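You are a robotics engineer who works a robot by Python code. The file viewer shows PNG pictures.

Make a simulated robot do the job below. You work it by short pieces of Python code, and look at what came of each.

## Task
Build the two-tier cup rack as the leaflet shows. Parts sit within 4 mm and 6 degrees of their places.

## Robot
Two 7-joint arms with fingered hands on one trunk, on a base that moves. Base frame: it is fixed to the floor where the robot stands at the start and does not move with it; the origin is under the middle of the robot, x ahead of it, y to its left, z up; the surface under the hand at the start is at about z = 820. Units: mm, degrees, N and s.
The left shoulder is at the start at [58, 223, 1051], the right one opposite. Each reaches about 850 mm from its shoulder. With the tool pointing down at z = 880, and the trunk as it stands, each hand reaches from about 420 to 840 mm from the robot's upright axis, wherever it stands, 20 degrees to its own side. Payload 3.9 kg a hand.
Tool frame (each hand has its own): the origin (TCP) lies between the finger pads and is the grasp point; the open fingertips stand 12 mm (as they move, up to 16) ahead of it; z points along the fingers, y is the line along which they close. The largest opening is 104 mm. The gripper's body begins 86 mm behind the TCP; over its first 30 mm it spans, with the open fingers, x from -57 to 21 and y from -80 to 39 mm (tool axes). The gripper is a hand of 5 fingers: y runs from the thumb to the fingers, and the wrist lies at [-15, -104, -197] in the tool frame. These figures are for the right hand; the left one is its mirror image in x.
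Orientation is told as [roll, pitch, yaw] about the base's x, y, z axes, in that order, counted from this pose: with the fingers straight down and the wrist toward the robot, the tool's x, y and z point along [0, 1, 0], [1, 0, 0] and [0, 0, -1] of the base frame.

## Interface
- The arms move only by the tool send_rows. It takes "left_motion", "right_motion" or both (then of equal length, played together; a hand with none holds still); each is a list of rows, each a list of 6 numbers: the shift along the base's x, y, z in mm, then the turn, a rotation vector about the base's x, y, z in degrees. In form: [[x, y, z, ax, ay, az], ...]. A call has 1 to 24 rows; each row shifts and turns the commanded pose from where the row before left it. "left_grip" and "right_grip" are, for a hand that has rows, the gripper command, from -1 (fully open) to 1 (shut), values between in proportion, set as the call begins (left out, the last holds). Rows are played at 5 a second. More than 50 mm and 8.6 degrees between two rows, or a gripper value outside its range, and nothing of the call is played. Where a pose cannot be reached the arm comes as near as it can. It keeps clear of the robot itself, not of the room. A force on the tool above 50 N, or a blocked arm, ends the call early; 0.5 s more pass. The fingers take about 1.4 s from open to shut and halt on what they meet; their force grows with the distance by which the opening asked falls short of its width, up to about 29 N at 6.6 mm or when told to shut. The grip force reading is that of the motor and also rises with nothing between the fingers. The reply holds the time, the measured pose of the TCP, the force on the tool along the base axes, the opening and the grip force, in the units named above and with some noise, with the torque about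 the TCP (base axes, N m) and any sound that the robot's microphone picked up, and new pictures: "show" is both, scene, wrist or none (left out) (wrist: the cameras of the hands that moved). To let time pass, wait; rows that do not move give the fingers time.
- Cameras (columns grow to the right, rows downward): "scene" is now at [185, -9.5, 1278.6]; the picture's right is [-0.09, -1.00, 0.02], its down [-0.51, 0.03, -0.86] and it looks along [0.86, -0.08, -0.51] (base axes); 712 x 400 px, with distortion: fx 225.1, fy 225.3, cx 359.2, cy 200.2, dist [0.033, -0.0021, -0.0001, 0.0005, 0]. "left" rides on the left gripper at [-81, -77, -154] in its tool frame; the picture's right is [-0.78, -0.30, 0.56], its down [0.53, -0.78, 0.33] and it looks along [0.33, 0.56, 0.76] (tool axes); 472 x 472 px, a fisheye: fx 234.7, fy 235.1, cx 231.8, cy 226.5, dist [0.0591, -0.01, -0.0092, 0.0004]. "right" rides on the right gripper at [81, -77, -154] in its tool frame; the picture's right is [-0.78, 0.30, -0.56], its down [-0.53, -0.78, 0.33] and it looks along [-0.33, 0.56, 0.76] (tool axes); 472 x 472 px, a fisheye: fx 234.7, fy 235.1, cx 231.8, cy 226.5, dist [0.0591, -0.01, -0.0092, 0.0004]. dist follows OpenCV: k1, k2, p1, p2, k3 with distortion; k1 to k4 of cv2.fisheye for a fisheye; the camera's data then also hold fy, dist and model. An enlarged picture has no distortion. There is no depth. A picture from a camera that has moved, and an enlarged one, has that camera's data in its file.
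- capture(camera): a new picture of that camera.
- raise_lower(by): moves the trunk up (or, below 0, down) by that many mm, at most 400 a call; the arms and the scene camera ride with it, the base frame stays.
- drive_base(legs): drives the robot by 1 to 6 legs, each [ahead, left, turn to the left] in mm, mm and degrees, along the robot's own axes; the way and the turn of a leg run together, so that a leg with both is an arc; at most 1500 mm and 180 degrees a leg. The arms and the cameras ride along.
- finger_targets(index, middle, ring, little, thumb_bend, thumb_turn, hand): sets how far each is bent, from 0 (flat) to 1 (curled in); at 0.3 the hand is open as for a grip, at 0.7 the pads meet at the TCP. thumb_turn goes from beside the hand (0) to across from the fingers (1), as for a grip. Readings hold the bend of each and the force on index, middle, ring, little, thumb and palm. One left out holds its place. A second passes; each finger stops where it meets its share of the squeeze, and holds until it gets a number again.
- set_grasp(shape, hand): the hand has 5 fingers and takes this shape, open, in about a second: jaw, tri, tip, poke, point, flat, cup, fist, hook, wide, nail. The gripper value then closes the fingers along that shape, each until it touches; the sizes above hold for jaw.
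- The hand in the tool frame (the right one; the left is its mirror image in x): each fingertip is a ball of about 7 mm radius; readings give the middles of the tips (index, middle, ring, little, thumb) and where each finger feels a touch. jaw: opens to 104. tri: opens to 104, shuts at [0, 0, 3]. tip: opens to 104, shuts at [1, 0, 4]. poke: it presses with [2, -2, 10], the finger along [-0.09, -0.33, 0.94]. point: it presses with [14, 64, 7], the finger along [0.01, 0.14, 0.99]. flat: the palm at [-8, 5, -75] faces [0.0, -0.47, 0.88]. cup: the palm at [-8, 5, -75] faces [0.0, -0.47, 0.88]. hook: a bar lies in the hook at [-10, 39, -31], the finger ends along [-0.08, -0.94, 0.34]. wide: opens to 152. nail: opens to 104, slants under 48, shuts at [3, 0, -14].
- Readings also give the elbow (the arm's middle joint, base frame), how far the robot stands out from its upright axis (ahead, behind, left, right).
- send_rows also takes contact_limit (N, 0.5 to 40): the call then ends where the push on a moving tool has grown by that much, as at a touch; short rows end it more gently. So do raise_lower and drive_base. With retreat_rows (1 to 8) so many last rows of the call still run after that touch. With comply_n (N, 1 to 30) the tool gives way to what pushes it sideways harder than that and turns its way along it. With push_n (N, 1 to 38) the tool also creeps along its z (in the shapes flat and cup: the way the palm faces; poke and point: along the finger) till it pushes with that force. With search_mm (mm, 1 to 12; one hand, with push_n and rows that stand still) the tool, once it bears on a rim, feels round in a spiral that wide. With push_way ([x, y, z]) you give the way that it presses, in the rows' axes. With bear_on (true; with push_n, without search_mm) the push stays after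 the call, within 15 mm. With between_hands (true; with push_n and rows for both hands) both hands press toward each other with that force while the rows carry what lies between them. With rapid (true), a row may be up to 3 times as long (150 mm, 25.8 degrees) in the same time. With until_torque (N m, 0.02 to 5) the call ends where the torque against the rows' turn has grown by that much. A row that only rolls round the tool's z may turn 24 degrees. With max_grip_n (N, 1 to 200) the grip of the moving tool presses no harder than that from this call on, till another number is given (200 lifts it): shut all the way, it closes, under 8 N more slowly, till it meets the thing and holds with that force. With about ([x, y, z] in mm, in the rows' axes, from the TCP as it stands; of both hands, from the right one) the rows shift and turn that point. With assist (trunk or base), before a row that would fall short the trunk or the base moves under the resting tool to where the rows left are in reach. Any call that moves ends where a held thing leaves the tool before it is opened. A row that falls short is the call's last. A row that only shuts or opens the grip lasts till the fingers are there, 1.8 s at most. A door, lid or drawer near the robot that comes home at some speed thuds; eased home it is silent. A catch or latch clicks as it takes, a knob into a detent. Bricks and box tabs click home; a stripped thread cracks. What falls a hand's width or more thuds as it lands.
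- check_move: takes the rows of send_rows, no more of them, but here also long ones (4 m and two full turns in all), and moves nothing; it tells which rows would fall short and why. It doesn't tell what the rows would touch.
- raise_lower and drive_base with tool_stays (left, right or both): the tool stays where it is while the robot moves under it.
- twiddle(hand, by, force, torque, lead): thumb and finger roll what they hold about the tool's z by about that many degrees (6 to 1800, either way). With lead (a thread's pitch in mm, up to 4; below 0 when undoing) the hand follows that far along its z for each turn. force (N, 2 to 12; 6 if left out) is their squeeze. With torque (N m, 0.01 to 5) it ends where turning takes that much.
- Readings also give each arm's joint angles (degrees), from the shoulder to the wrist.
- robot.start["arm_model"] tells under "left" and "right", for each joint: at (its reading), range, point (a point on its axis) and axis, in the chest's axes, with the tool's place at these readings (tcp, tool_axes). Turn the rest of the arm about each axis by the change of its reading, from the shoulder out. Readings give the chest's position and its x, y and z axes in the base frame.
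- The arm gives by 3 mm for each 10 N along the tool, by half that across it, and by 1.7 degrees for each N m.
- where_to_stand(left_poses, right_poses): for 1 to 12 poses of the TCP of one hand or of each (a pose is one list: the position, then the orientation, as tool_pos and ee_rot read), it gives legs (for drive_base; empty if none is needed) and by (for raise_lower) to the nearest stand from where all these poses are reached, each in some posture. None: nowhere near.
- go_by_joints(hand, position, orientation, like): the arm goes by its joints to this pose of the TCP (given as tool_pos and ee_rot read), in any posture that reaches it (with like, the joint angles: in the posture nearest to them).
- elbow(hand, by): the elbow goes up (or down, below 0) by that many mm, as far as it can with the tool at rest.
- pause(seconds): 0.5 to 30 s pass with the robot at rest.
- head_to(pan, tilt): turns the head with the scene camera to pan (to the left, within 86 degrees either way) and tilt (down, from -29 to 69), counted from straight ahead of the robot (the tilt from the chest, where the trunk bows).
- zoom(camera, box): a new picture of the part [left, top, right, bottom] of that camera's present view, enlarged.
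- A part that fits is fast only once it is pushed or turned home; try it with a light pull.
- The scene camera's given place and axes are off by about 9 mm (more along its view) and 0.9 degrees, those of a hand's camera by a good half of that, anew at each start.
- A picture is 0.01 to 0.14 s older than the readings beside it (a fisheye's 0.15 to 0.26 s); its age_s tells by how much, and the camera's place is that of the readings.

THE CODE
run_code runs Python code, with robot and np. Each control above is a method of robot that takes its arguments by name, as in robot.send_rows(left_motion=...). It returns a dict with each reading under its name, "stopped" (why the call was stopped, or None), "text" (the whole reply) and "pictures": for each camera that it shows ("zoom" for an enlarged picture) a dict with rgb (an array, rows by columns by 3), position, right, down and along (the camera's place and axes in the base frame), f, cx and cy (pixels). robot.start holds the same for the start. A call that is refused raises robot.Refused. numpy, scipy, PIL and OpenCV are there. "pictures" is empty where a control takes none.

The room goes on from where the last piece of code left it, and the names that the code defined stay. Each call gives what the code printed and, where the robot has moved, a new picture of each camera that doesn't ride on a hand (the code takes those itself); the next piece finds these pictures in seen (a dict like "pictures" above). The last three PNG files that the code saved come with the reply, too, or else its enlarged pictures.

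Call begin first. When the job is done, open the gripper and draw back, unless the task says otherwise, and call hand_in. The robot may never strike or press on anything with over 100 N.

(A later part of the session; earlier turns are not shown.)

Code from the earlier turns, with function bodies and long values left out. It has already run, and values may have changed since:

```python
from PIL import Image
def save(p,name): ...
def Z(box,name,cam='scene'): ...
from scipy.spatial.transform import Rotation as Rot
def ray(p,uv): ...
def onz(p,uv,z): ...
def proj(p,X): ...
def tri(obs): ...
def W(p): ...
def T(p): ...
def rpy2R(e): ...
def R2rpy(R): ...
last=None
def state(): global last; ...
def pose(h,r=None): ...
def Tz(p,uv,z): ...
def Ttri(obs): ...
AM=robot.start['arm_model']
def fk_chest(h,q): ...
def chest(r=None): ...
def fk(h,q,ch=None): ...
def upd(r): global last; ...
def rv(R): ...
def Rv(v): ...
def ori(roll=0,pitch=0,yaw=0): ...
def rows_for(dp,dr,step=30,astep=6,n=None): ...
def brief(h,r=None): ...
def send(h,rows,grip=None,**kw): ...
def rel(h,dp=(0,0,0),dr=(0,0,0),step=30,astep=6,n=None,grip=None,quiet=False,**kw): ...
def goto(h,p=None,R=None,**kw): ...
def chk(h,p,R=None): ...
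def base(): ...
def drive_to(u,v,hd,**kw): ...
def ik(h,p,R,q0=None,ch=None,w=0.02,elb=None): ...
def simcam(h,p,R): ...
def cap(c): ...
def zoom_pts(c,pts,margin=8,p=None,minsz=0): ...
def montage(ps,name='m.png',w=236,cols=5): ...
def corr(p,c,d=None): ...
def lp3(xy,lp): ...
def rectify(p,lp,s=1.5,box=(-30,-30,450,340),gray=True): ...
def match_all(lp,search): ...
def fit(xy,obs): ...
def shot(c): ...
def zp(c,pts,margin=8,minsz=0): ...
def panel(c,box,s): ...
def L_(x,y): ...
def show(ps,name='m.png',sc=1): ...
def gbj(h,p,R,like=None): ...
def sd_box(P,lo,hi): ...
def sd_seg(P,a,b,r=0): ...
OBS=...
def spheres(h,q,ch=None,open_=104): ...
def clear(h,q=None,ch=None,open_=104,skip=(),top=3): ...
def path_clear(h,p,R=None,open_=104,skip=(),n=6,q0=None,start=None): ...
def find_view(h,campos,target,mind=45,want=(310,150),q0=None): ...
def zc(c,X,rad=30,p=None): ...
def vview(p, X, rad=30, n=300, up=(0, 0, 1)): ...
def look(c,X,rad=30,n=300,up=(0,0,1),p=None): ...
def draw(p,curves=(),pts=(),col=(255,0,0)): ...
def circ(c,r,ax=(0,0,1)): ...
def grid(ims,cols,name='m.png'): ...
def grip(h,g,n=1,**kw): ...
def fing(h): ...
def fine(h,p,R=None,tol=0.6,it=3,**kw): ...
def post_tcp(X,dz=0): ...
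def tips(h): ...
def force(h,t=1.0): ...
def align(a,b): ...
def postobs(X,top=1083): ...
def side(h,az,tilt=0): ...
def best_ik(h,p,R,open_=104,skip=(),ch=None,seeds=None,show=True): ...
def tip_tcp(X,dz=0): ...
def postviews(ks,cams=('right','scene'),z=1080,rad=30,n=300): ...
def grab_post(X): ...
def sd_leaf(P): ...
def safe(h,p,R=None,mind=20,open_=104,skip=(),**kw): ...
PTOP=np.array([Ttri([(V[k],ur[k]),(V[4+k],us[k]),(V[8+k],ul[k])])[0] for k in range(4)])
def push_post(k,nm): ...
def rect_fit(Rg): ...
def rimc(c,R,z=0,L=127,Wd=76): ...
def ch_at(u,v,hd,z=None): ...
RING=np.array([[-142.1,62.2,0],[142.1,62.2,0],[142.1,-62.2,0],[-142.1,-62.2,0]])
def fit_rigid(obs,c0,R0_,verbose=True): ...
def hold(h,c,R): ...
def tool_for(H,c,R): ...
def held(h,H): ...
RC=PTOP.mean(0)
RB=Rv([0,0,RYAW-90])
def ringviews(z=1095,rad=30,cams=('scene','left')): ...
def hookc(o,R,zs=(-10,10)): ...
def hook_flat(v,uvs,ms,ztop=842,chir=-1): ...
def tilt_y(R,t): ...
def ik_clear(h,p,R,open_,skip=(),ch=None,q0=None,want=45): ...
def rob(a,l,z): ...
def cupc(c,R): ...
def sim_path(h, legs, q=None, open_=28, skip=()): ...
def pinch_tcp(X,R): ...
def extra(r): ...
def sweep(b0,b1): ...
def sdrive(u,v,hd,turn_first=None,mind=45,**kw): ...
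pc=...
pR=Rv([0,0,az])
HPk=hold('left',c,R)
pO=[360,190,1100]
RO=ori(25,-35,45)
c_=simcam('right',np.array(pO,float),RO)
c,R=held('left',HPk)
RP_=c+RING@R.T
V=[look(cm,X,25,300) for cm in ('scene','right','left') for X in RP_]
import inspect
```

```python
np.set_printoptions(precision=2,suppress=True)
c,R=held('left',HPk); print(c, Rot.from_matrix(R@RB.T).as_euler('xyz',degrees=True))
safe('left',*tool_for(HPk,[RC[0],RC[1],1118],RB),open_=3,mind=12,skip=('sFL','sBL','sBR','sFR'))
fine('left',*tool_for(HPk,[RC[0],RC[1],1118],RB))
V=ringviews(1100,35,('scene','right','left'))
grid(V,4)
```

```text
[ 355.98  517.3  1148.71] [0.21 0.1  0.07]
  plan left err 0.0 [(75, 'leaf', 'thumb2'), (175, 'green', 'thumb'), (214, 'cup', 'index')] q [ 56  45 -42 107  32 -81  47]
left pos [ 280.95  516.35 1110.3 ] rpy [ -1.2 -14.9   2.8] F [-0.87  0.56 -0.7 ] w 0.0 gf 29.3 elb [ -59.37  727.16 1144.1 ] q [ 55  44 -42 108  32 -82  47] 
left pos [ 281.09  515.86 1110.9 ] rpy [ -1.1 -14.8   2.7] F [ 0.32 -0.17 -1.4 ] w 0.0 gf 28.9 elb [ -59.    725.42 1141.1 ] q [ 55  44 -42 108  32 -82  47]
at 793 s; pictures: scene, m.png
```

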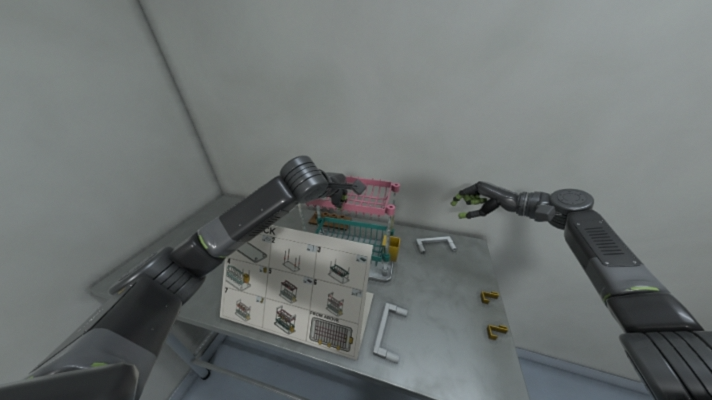

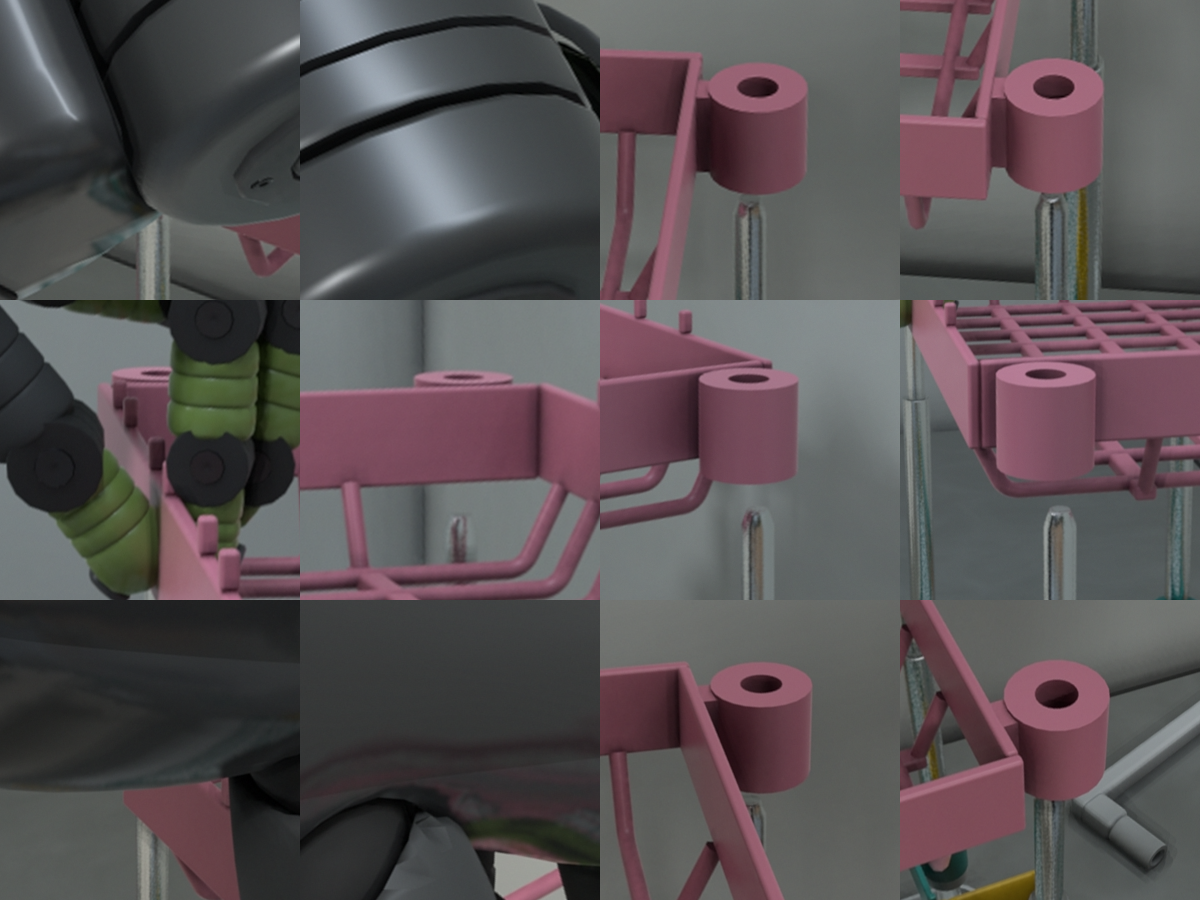

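```python
for i in (0,4,8): print(T(V[i]['position']))
rBR,e=Ttri([(V[2],(159,87)),(V[6],(151,79)),(V[10],(162,84))]);print('ring BR',rBR,e)
rFR,e=Ttri([(V[3],(154,86)),(V[7],(146,74)),(V[11],(156,94))]);print('ring FR',rFR,e)
pBR,e=Ttri([(V[2],(150,199)),(V[6],(159,210))]);print('post BR',pBR,e)
pFR,e=Ttri([(V[3],(150,199)),(V[7],(159,210))]);print('post FR',pFR,e)
rBR2,e=Ttri([(V[2],(159,87)),(V[6],(151,79))]);print('ring BR',rBR2,e, rBR2-pBR)
rFR2,e=Ttri([(V[3],(154,86)),(V[7],(146,74))]);print('ring FR',rFR2,e, rFR2-pFR)
c,R=held('left',HPk)
for m in RING: print(c+R@m)
print(Tz(V[5],(163,76),1118),Tz(V[5],(160,216),1085.5))
```

```text
[-207.69  323.53 1487.61]
[ 237.67   78.89 1198.09]
[ 165.48  429.39 1247.82]
ring BR [ 419.74  375.11 1117.53] [0.2, 0.0, 0.2]
ring FR [ 295.87  373.58 1118.59] [0.5, 0.1, 0.4]
post BR [ 423.57  377.69 1084.66] [0.0, 0.0]
post FR [ 298.95  374.78 1084.28] [0.5, 0.5]
ring BR [ 419.94  375.32 1117.5 ] [0.1, 0.1] [-3.63 -2.38 32.84]
ring FR [ 296.    373.5  1118.75] [0.2, 0.2] [-2.94 -1.28 34.47]
[ 414.31  659.68 1117.67]
[ 421.01  375.56 1119.02]
[ 296.64  372.63 1119.21]
[ 289.94  656.74 1117.86]
[[ 415.61  655.43 1118.  ]] [[ 414.52  654.16 1085.5 ]]
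at 793 s; pictures: none, as the robot has not moved
```

```python
c,R=held('left',HPk)
cT=c+np.array([1.6,1.8,0]); cT[2]=1110; RTg=Rv([0,0,0.64])@R
fine('left',*tool_for(HPk,cT,RTg),tol=0.4)
print(held('left',HPk)[0],cT)
V=ringviews(1095,25,('scene','right','left'))
grid(V,4)
```

```text
left pos [ 283.38  517.31 1103.5 ] rpy [ -1.  -14.8   3.2] F [-0.14  0.26 -1.5 ] w 0.0 gf 28.9 elb [ -58.38  727.01 1139.5 ] q [ 54  44 -42 108  31 -81  47] 
[ 357.76  518.27 1111.04] [ 357.08  517.95 1110.  ]
at 795 s; pictures: scene, m.png
```

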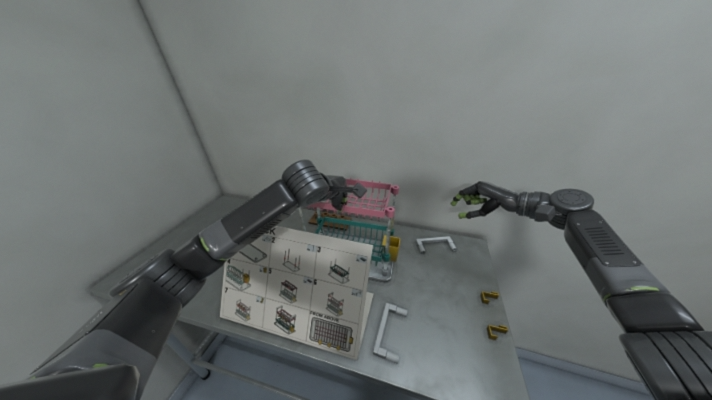

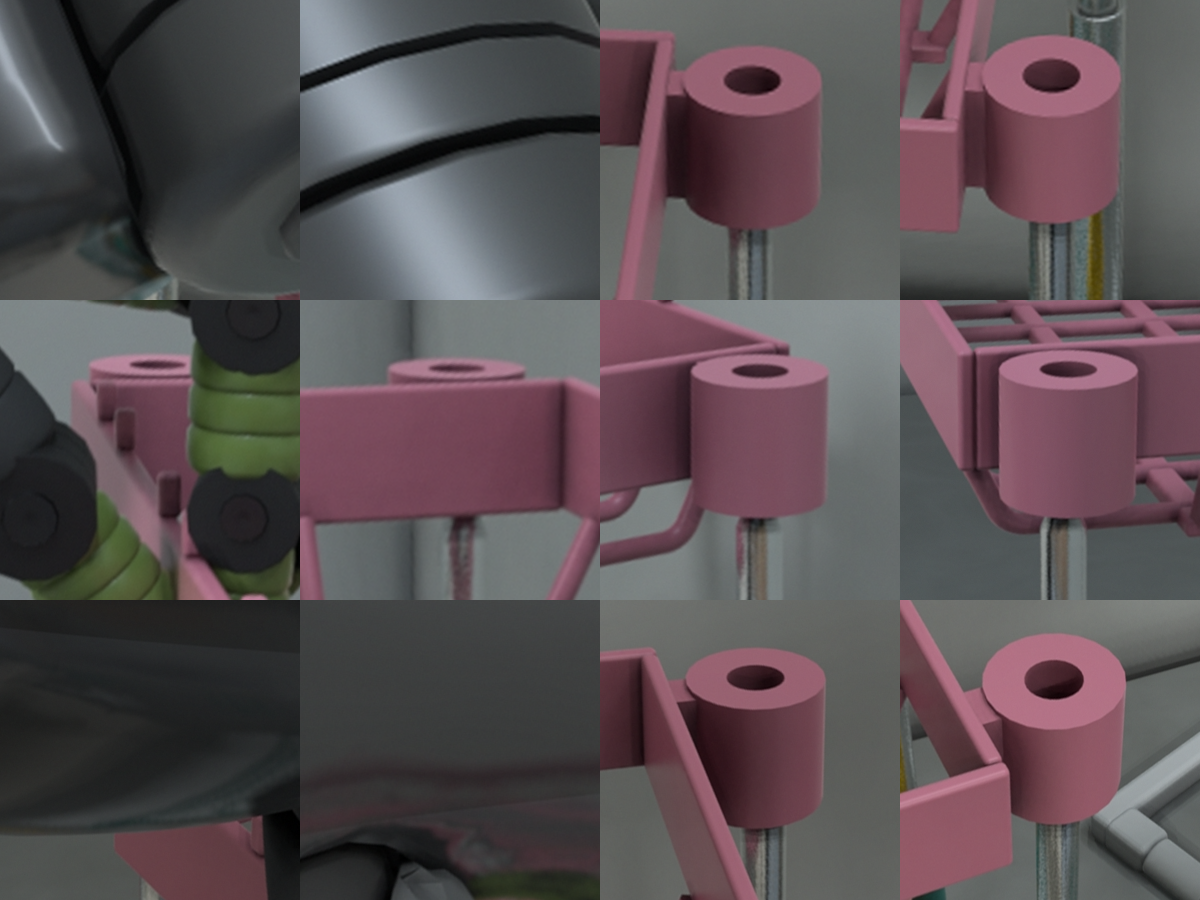

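```python
r=rel('left',[-0.4,0,-16],step=2,contact_limit=5); extra(r)
print(r['stopped'],held('left',HPk)[0]); print(force('left',0.6))
V=ringviews(1085,25,('scene','right','left'))
grid(V,4)
```

```text
left pos [ 283.2   517.22 1086.1 ] rpy [ -1.  -14.8   3.2] F [ 1.44 -0.14 -0.2 ] w 0.0 gf 29.0 elb [ -66.09  725.94 1131.  ] q [ 52  45 -42 108  30 -80  48] 
None [ 357.58  518.18 1093.64]
[ 2.8  -0.77 -0.9 ]
at 797 s; pictures: scene, m.png
```

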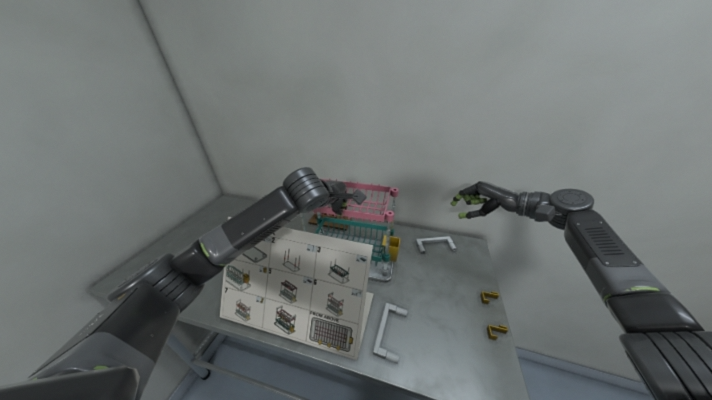

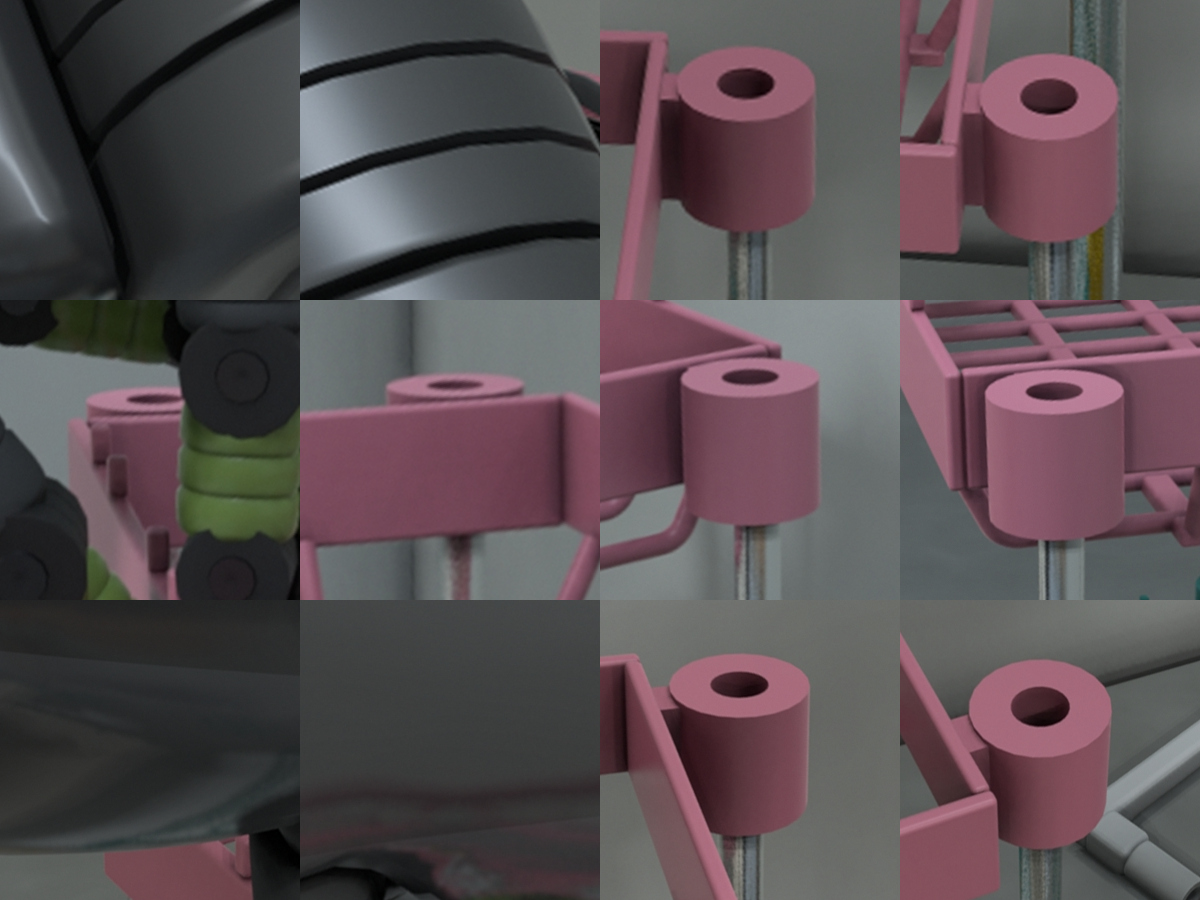

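```python
def ringz(V):
    pass
r=rel('left',[0.8,-0.2,-1],[0.5,1.0,0],step=2,astep=0.5,contact_limit=6); extra(r)
print(force('left',0.6))
r=rel('left',[0,0,-10],step=2,contact_limit=5); extra(r)
print(r['stopped'],held('left',HPk)[0]); print(force('left',0.6))
V=ringviews(1075,25,('scene','right'))
grid(V,4)
```

```text
left pos [ 283.36  517.98 1084.1 ] rpy [ -0.2 -13.8   3. ] F [ 0.51 -0.52 -1.1 ] w 0.0 gf 28.6 elb [ -59.77  725.8  1134.9 ] q [ 53  44 -42 107  30 -80  47] 
[ 0.44 -1.46 -1.5 ]
left pos [ 283.39  518.34 1075.7 ] rpy [ -0.1 -13.8   3. ] F [-0.11 -0.85 -0.7 ] w 0.0 gf 29.8 elb [ -65.09  725.34 1129.9 ] q [ 52  44 -43 106  30 -79  48] 
None [ 357.9   519.23 1081.89]
[ 0.05 -0.31 -0.8 ]
at 801 s; pictures: scene, m.png
```

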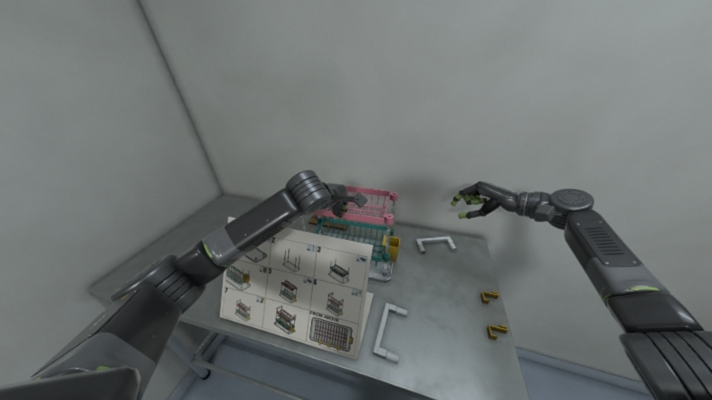

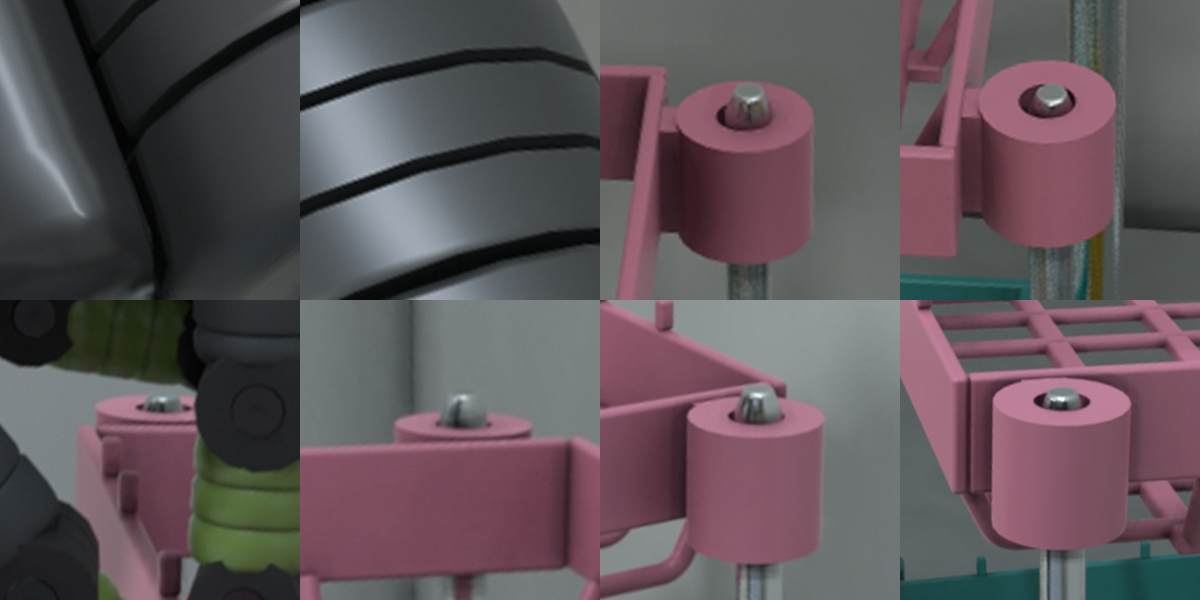

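```python
p,R=pose('left')
print(path_clear('left',p+[0,0,-30],R,3,('sFL','sBL','sBR','sFR')))
r=rel('left',[0,0,-14],[0,-0.6,0],step=2,contact_limit=5); extra(r)
print(r['stopped'],held('left',HPk)[0]); print(force('left',0.6))
r=rel('left',[0,0,-18],step=1.5,contact_limit=5); extra(r)
print(r['stopped'],held('left',HPk)[0]); print(force('left',0.6))
V=ringviews(1052,35,('scene','right'))
grid(V,4)
```

```text
plan left err 0.0 [(41, 'leaf', 'flange'), (111, 'green', 'thumb'), (163, 'cup', 'index')] q [ 49  44 -44 105  27 -75  49]
(array([ 48.75,  43.95, -43.9 , 105.  ,  26.73, -75.46,  48.51]), np.float64(0.0002038846153938458), 41)
left pos [ 282.91  518.2  1060.7 ] rpy [ -0.6 -14.    3.2] F [ 1.65  0.32 -1.  ] w 0.0 gf 28.9 elb [ -71.    725.57 1122.2 ] q [ 50  44 -43 107  28 -77  49] 
None [ 357.38  519.24 1067.18]
[ 0.45  0.01 -1.4 ]
  >> stopped in row 12 (left hand): the force on the tool changed by as much as was asked; the commanded pose now lies on the row's line, as far along as the tool got
left pos [ 283.52  517.05 1048.2 ] rpy [ -0.8 -14.2   3.1] F [0.22 0.23 1.4 ] w 0.0 gf 29.6 elb [ -74.41  726.01 1120.8 ] q [ 49  45 -44 106  27 -75  50] STOP:stopped in row 12 (left hand): the force on the tool changed by as much as was asked; the commanded pose now lies on the row's line, as far along as the tool got
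  >> stopped in row 12 (left hand): the force on the tool changed by as much as was asked; the commanded pose now lies on the row's line, as far along as the tool got
stopped in row 12 (left hand): the force on the tool changed by as much as was asked; the commanded pose now lies on the row's line, as far along as the tool got [ 357.97  517.92 1054.95]
[ 0.24 -0.44  1.9 ]
at 807 s; pictures: scene, m.png
```

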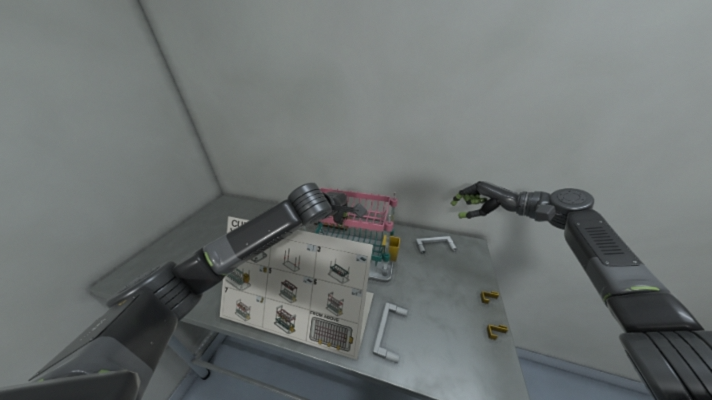

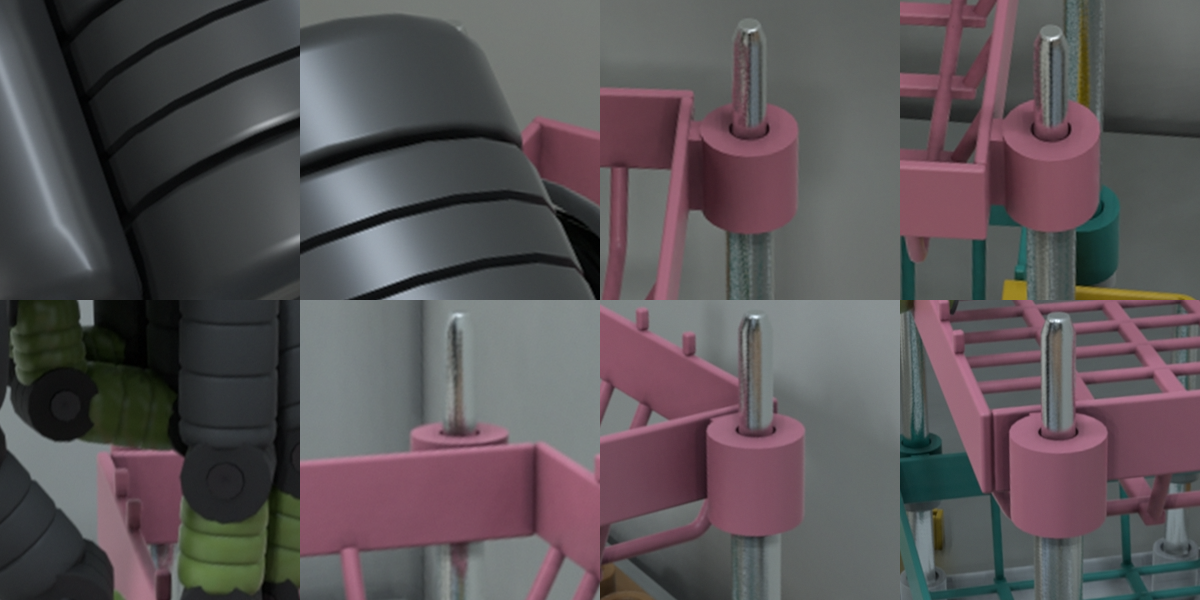

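```python
r=rel('left',[0,0,-3],step=0.5,contact_limit=6); extra(r); print(force('left',0.6))
r=rel('left',[0,0,2],step=1); print(force('left',0.6))
grip('left',0.45); fing('left'); print(force('left',0.5))
V=[look(c,[283,518,1060],70,400) for c in ('right','left','scene')]
grid(V,3)
```

```text
left pos [ 282.42  517.82 1047.8 ] rpy [ -0.6 -14.5   3.1] F [-0.63 -1.58  6.4 ] w 0.0 gf 29.9 elb [ -76.58  729.84 1120.4 ] q [ 49  45 -44 106  27 -75  50] 
[ 0.34 -0.84  5.5 ]
left pos [ 282.38  517.91 1048.1 ] rpy [ -0.6 -14.4   3.1] F [-0.22 -0.23  3.  ] w 0.0 gf 29.7 elb [ -76.58  729.84 1120.4 ] q [ 49  45 -44 106  27 -75  50] 
[ 1.03 -0.02  3.5 ]
left tri w 29.3 gf 0.0 tips [[-8.7, 21.9, 3.7], [9.2, 21.4, 3.8], [25.0, -7.1, -56.3], [36.1, -8.4, -62.8], [0.3, -21.8, 2.7]] ff [0.1, 0.1, 0.1, 0.0, 0.1, 0.0] []
[-0.48 -0.37  0.  ]
at 813 s; pictures: scene, m.png
```

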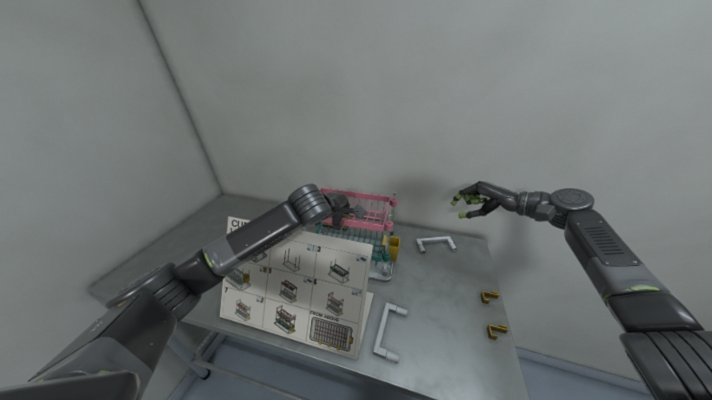

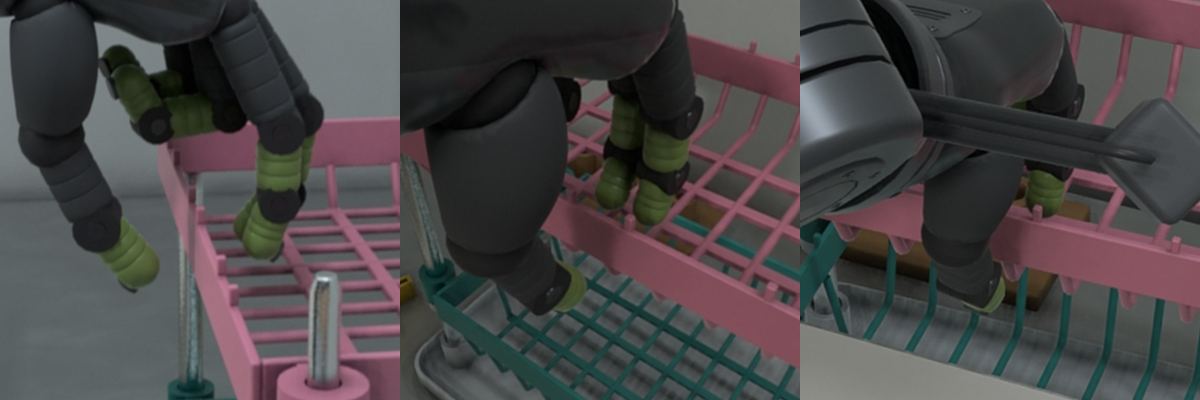

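```python
r=rel('left',[0,0,40],step=8,contact_limit=6)
p,R=pose('left')
safe('left',p+[0,0,140],R,open_=30,mind=12,skip=('sFL','sBL','sBR','sFR'))
print(OBS)
V=ringviews(1052,35,('scene','left'))
grid(V,4)
```

```text
left pos [ 281.86  517.41 1085.8 ] rpy [ -0.7 -14.4   3.2] F [-0.56 -0.64  1.2 ] w 29.3 gf 0.1 elb [ -62.41  724.16 1132.8 ] q [ 53  44 -42 107  30 -80  48] 
  plan left err 0.0 [(67, 'leaf', 'thumb2'), (172, 'green', 'thumb'), (213, 'cup', 'index')] q [ 71  40 -39 102  40 -95  41]
left pos [ 282.99  518.24 1225.2 ] rpy [ -0.6 -14.2   3. ] F [ 0.18 -0.13 -0.4 ] w 29.1 gf 0.0 elb [ -20.35  708.14 1198.3 ] q [ 71  40 -39 103  40 -95  42] 
{'table': <function <lambda> at 0x7fc124fd2020>, 'wall': <function <lambda> at 0x7fc124fd25c0>, 'lwall': <function <lambda> at 0x7fc124fd2660>, 'leaf': <function sd_leaf at 0x7fc124fd3ba0>, 'sBL': <function postobs.<locals>.<lambda> at 0x7fc124fdb100>, 'tray': <function <lambda> at 0x7fc124fdb560>, 'sFL': <function postobs.<locals>.<lambda> at 0x7fc124fd98a0>, 'sFR': <function postobs.<locals>.<lambda> at 0x7fc124fd3e20>, 'sBR': <function postobs.<locals>.<lambda> at 0x7fc1246f4f40>, 'green': <function <lambda> at 0x7fc124fd2a20>, 'holder': <function <lambda> at 0x7fc124f8e980>, 'h1': <function <lambda> at 0x7fc1246f4b80>, 'h2': <function <lambda> at 0x7fc1246f7920>, 'cup': <function <lambda> at 0x7fc1246f62a0>}
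at 816 s; pictures: scene, m.png
```

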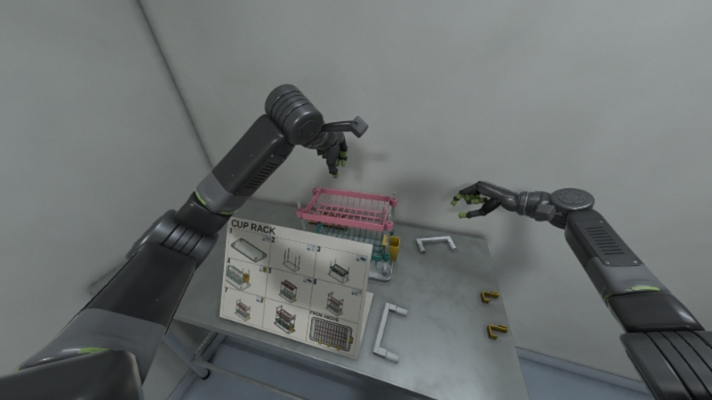

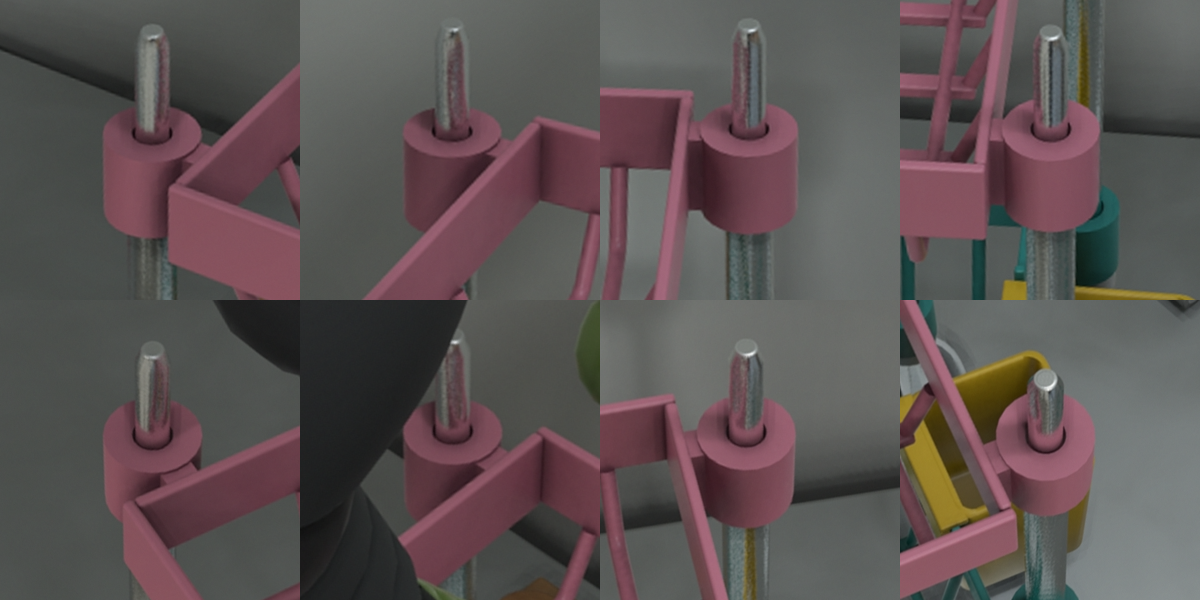

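```python
z=robot.zoom(camera='scene',box=[300,275,375,355]); Image.fromarray(z['pictures']['zoom']['rgb']).save('a.png')
z=robot.zoom(camera='scene',box=[218,285,310,345]); Image.fromarray(z['pictures']['zoom']['rgb']).save('b.png')
VH=[look('scene',[120,325,830],100,500),look('scene',[462,195,830],100,500)]
grid(VH,2)
```

```text
at 816 s; pictures: a.png, b.png, m.png
```

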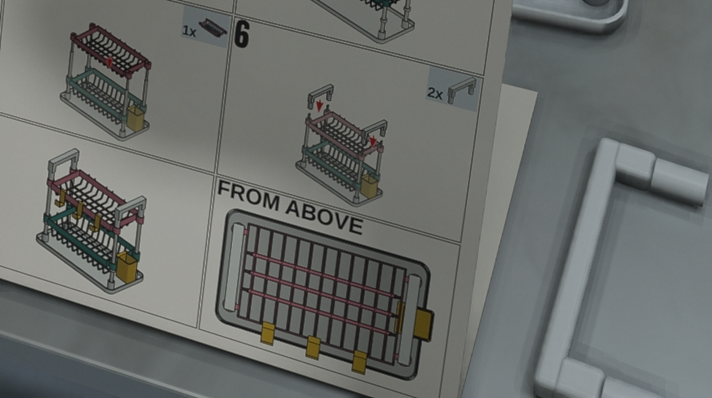

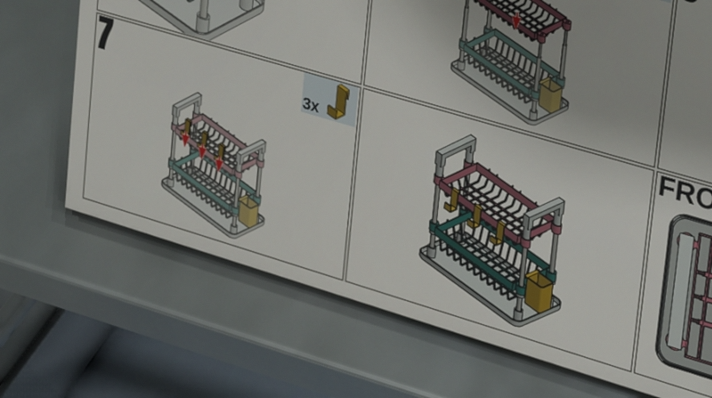

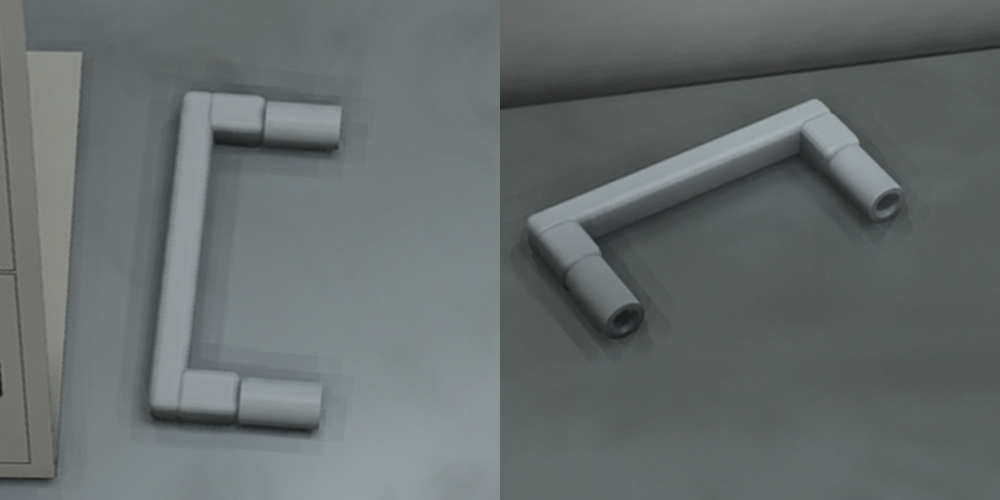

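```python
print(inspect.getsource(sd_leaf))
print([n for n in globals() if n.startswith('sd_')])
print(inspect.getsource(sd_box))
print(AM['right']['range'], chest(), base())
OBS['pink']=lambda P: sd_box(P,[RC[0]-79,RC[1]-135,1015],[RC[0]+79,RC[1]+135,1062])
Ra=np.c_[[1,0,0],[0,0,-1],[0,1,0]].astype(float)
Rb=np.c_[[-1,0,0],[0,0,1],[0,1,0]].astype(float)
HL=(PTOP[0]+PTOP[1])/2; HR=(PTOP[2]+PTOP[3])/2
seeds=[last['right_joint angles'],[60,30,-40,90,90,-30,0],[60,30,-40,90,-60,-30,0],[90,60,-80,80,0,-40,-60],[40,20,-20,90,140,40,0],[40,20,-20,90,-100,40,0]]
for nm,Rg in (('a',Ra),('b',Rb)):
  for pn,X in (('L',HL),('R',HR)):
    if nm=='b' and pn=='L': continue
    for (u,v,hd) in ((-295,300,0),(-295,300,25),(-295,450,20),(-295,150,30)):
        print(nm,pn,(u,v,hd)); best_ik('right',[X[0],X[1],1114],Rg,25,('sFL','sBL','sBR','sFR'),ch_at(u,v,hd),seeds)
```

```text
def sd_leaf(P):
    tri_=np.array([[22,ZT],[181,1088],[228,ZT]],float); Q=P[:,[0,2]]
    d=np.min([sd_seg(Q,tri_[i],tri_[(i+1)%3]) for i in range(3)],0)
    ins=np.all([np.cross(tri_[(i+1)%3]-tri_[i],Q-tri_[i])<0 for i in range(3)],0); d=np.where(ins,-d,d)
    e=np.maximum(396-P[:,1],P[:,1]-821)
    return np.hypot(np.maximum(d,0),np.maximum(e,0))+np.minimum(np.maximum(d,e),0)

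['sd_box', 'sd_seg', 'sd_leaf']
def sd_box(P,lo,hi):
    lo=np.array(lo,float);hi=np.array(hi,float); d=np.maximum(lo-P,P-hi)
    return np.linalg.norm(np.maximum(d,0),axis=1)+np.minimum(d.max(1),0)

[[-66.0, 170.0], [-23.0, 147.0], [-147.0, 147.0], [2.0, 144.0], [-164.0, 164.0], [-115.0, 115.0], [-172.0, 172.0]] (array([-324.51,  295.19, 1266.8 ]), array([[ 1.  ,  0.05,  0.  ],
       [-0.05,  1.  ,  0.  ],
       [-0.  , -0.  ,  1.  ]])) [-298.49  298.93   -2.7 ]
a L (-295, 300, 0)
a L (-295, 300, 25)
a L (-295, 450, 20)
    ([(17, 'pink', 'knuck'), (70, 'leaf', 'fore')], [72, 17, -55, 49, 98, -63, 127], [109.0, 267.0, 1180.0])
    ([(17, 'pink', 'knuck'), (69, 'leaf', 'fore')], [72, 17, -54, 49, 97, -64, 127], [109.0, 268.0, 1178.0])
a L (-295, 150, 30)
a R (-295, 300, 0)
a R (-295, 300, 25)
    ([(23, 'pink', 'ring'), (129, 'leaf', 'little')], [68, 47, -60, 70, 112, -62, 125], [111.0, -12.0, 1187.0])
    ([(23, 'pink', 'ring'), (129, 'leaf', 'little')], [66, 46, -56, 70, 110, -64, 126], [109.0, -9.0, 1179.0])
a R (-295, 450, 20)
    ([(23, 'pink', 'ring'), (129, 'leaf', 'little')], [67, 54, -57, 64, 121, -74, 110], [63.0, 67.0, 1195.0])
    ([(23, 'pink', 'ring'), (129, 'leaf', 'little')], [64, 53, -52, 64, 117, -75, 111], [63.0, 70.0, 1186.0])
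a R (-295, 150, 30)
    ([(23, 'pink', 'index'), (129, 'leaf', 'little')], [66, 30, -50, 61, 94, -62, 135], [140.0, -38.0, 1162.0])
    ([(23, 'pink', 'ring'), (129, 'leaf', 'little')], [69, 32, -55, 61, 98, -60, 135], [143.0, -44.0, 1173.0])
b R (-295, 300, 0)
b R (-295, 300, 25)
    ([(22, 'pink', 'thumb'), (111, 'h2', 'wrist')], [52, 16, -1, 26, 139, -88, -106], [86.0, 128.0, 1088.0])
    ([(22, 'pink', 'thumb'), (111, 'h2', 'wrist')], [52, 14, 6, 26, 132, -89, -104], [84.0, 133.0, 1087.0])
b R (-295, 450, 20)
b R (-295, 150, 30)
at 816 s; pictures: none, as the robot has not moved
```

```python
upd(robot.set_grasp(shape='tip',hand='left')); grip('left',0.6)
pl=rob(380,300,1290); Rl=ori(0,-30,-20)
q,e,d=path_clear('left',pl,Rl,25)
print(chk('left',pl,Rl))
# handle 2 first estimates
a=Tz(VH[1],(125,320),832); b=Tz(VH[1],(387,203),832); print('h2 holes',a,b,np.linalg.norm(a-b))
for uv in [(185,95),(212,95),(340,112),(152,405),(320,395)]: print(uv,Tz(VH[0],uv,841))
```

```text
plan left err 0.0 [(141, 'leaf', 'thumb'), (163, 'pink', 'thumb'), (174, 'sFL', 'ring')] q [ 33  65  18 134  76 -84  25]
every row is in reach
left fingertips at the last pose, as now bent (base frame): [[760.0, 164.0, 1296.0], [737.0, 203.0, 1330.0], [745.0, 218.0, 1335.0], [750.0, 228.0, 1340.0], [739.0, 187.0, 1279.0]]
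{'stopped': None, 'text': 'every row is in reach\nleft fingertips at the last pose, as now bent (base frame): [[760.0, 164.0, 1296.0], [737.0, 203.0, 1330.0], [745.0, 218.0, 1335.0], [750.0, 228.0, 1340.0], [739.0, 187.0, 1279.0]]', 'every row is in reach': '', 'left fingertips at the last pose, as now bent (base frame)': [[760.0, 164.0, 1296.0], [737.0, 203.0, 1330.0], [745.0, 218.0, 1335.0], [750.0, 228.0, 1340.0], [739.0, 187.0, 1279.0]], 'pictures': {}}
h2 holes [[430.39 250.09 832.  ]] [[476.24 135.28 832.  ]] 123.62213662688315
(185, 95) [[185.27 351.83 841.  ]]
(212, 95) [[185.33 340.74 841.  ]]
(340, 112) [[177.5  288.33 841.  ]]
(152, 405) [[ 48.73 361.41 841.  ]]
(320, 395) [[ 53.12 297.97 841.  ]]
at 819 s; pictures: scene
```

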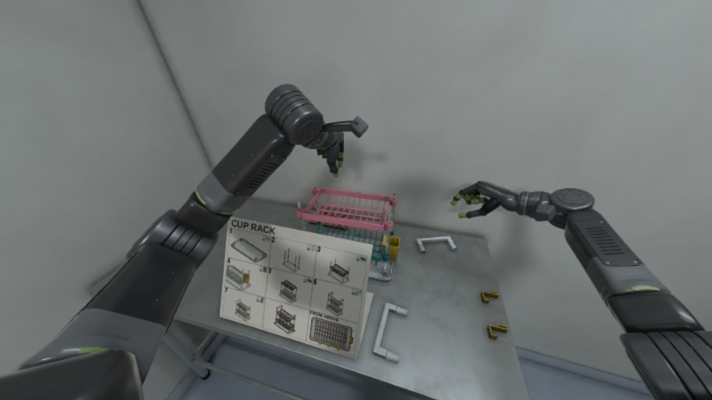

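```python
safe('left',pl,Rl,25)
for (u,v,hd,cz) in ((-295,300,0,1120),(-295,300,20,1120),(-295,200,20,1120),(-295,200,20,1200)):
  for X in ([490,145,836],[250,200,836],[58,340,836]):
    s=''
    for yaw in (-60,-30,0,30,60,90,112,135,150):
        o=best_ik('right',X,ori(0,0,yaw),30,('table','h1','h2'),ch_at(u,v,hd,cz),[[40,30,-30,60,60,-30,0],[60,60,-60,80,60,-30,-60]],show=False)
        s+=' %d:%s'%(yaw,o[0][0][0][0] if o else '-')
    print((u,v,hd,cz),X,s)
```

```text
plan left err 0.0 [(121, 'leaf', 'thumb'), (166, 'pink', 'thumb'), (184, 'sFL', 'ring')] q [ 33  65  18 134  76 -84  25]
left pos [  94.52  578.76 1290.1 ] rpy [ -0.2 -29.9 -19.9] F [ 0.55 -0.39 -0.1 ] w 20.3 gf 0.1 elb [-204.97  826.66 1191.7 ] q [ 26  72  21 135  79 -76  27] 
(-295, 300, 0, 1120) [490, 145, 836]  -60:- -30:- 0:- 30:- 60:- 90:- 112:- 135:- 150:-
(-295, 300, 0, 1120) [250, 200, 836]  -60:34 -30:61 0:87 30:125 60:120 90:112 112:103 135:96 150:-
(-295, 300, 0, 1120) [58, 340, 836]  -60:4 -30:32 0:32 30:26 60:20 90:20 112:5 135:-4 150:-4
(-295, 300, 20, 1120) [490, 145, 836]  -60:- -30:79 0:79 30:60 60:- 90:- 112:- 135:- 150:-
(-295, 300, 20, 1120) [250, 200, 836]  -60:34 -30:61 0:87 30:125 60:120 90:112 112:103 135:96 150:94
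(-295, 300, 20, 1120) [58, 340, 836]  -60:- -30:32 0:32 30:26 60:20 90:20 112:5 135:-4 150:-4
(-295, 200, 20, 1120) [490, 145, 836]  -60:- -30:- 0:79 30:60 60:- 90:- 112:- 135:- 150:-
(-295, 200, 20, 1120) [250, 200, 836]  -60:34 -30:61 0:87 30:125 60:120 90:112 112:103 135:96 150:94
(-295, 200, 20, 1120) [58, 340, 836]  -60:- -30:32 0:32 30:26 60:20 90:20 112:5 135:-4 150:-4
(-295, 200, 20, 1200) [490, 145, 836]  -60:- -30:- 0:80 30:- 60:- 90:- 112:- 135:- 150:-
(-295, 200, 20, 1200) [250, 200, 836]  -60:34 -30:61 0:87 30:125 60:120 90:112 112:103 135:96 150:94
(-295, 200, 20, 1200) [58, 340, 836]  -60:4 -30:33 0:32 30:26 60:20 90:20 112:5 135:-4 150:-4
at 821 s; pictures: scene
```

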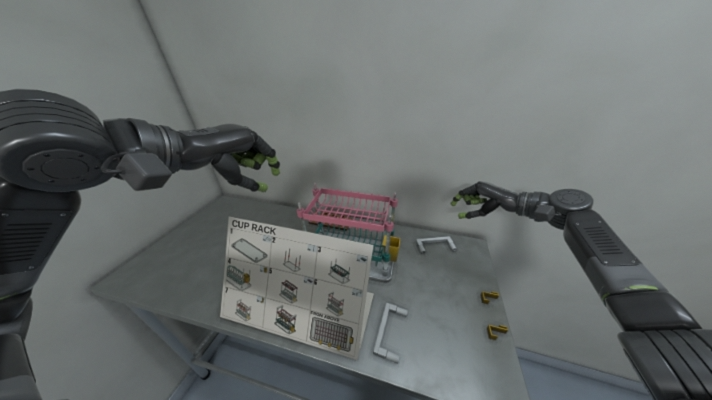

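```python
safe('right',[180,40,1150],ori(0,0,-20),25)
sdrive(-295,320,20)
print(base(),chest()[0]); brief('right'); brief('left')
```

```text
  plan right err 0.0 [(176, 'sBR', 'index'), (184, 'sFR', 'index'), (187, 'pink', 'index')] q [  70   44  -49  112   48 -108   64]
right pos [ 178.2    36.09 1150.4 ] rpy [ -0.1   0.  -20. ] F [-0.44 -0.24  0.2 ] w 20.7 gf 0.0 elb [ -81.13 -168.66 1224.4 ] q [  76   48  -57  113   52 -104   67] 
  sweep {False: (115, 'sFR', 'index', 'right'), True: (115, 'sFR', 'index', 'right')}
base [-293.62  316.29   19.7 ] None
[-293.62  316.29   19.7 ] [-322.72  306.25 1270.7 ]
right pos [ 243.6   262.01 1151.1 ] rpy [-0.2  0.   2.5] F [-0.59  0.25 -0.1 ] w 20.7 gf 0.2 elb [  83.13  -28.27 1225.6 ] q [  76   48  -57  113   52 -104   67] 
left pos [ -42.62  730.01 1289.3 ] rpy [  0.1 -29.9   2.6] F [ 0.03 -0.89  0.3 ] w 20.3 gf 0.1 elb [-411.57  842.06 1188.1 ] q [ 26  71  21 135  78 -77  27]
at 827 s; pictures: scene
```

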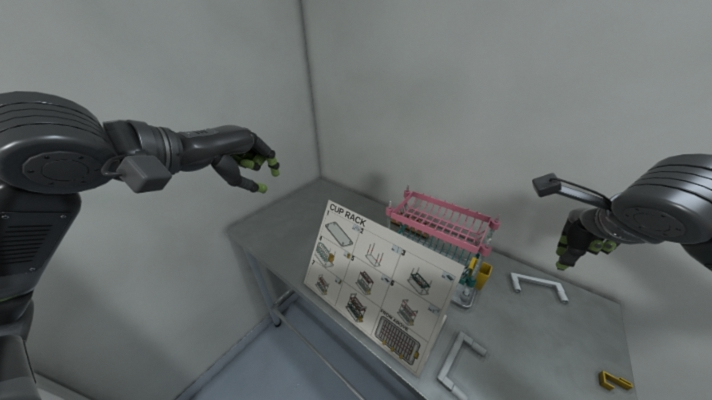

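```python
safe('right',[150,230,1150],ori(0,0,0),25)
r=upd(robot.raise_lower(by=-130)); extra(r)
r=upd(robot.head_to(pan=-20,tilt=50))
brief('right'); print(chest()[0])
safe('right',[110,250,960],ori(0,0,-4),25)
VH=[look(c,[118,325,832],90,600) for c in ('scene','right')]
grid(VH,2)
```

```text
plan right err 0.0 [(114, 'sFR', 'index'), (137, 'pink', 'index'), (145, 'leaf', 'thumb')] q [  75   54  -56  133   59 -112   82]
right pos [ 149.84  228.42 1151.9 ] rpy [ 0.1  0.  -0.1] F [-0.63  0.12  0.6 ] w 20.7 gf 0.1 elb [  59.28  -80.09 1263.6 ] q [  86   58  -67  134   64 -106   86] 
right pos [ 148.35  227.62 1021.6 ] rpy [0.1 0.1 0. ] F [-0.15  0.71 -0.9 ] w 20.7 gf 0.1 elb [  81.23  -62.2  1095.2 ] q [  78   55  -52  137   62 -115   84] 
[-305.16  313.06 1140.4 ]
  plan right err 7.9 [(108, 'h1', 'index'), (115, 'leaf', 'cam'), (128, 'table', 'index')] q [  88   52  -78  141   59 -110  105]
Traceback (most recent call last):
  File "code151", line 5, in <module>
    safe('right',[110,250,960],ori(0,0,-4),25)
    ~~~~^^^^^^^^^^^^^^^^^^^^^^^^^^^^^^^^^^^^^^
  File "code70", line 11, in safe
    if e>2 or d<mind: raise RuntimeError('unsafe plan')
                      ^^^^^^^^^^^^^^^^^^^^^^^^^^^^^^^^^
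RuntimeError: unsafe plan
at 832 s; pictures: scene
```

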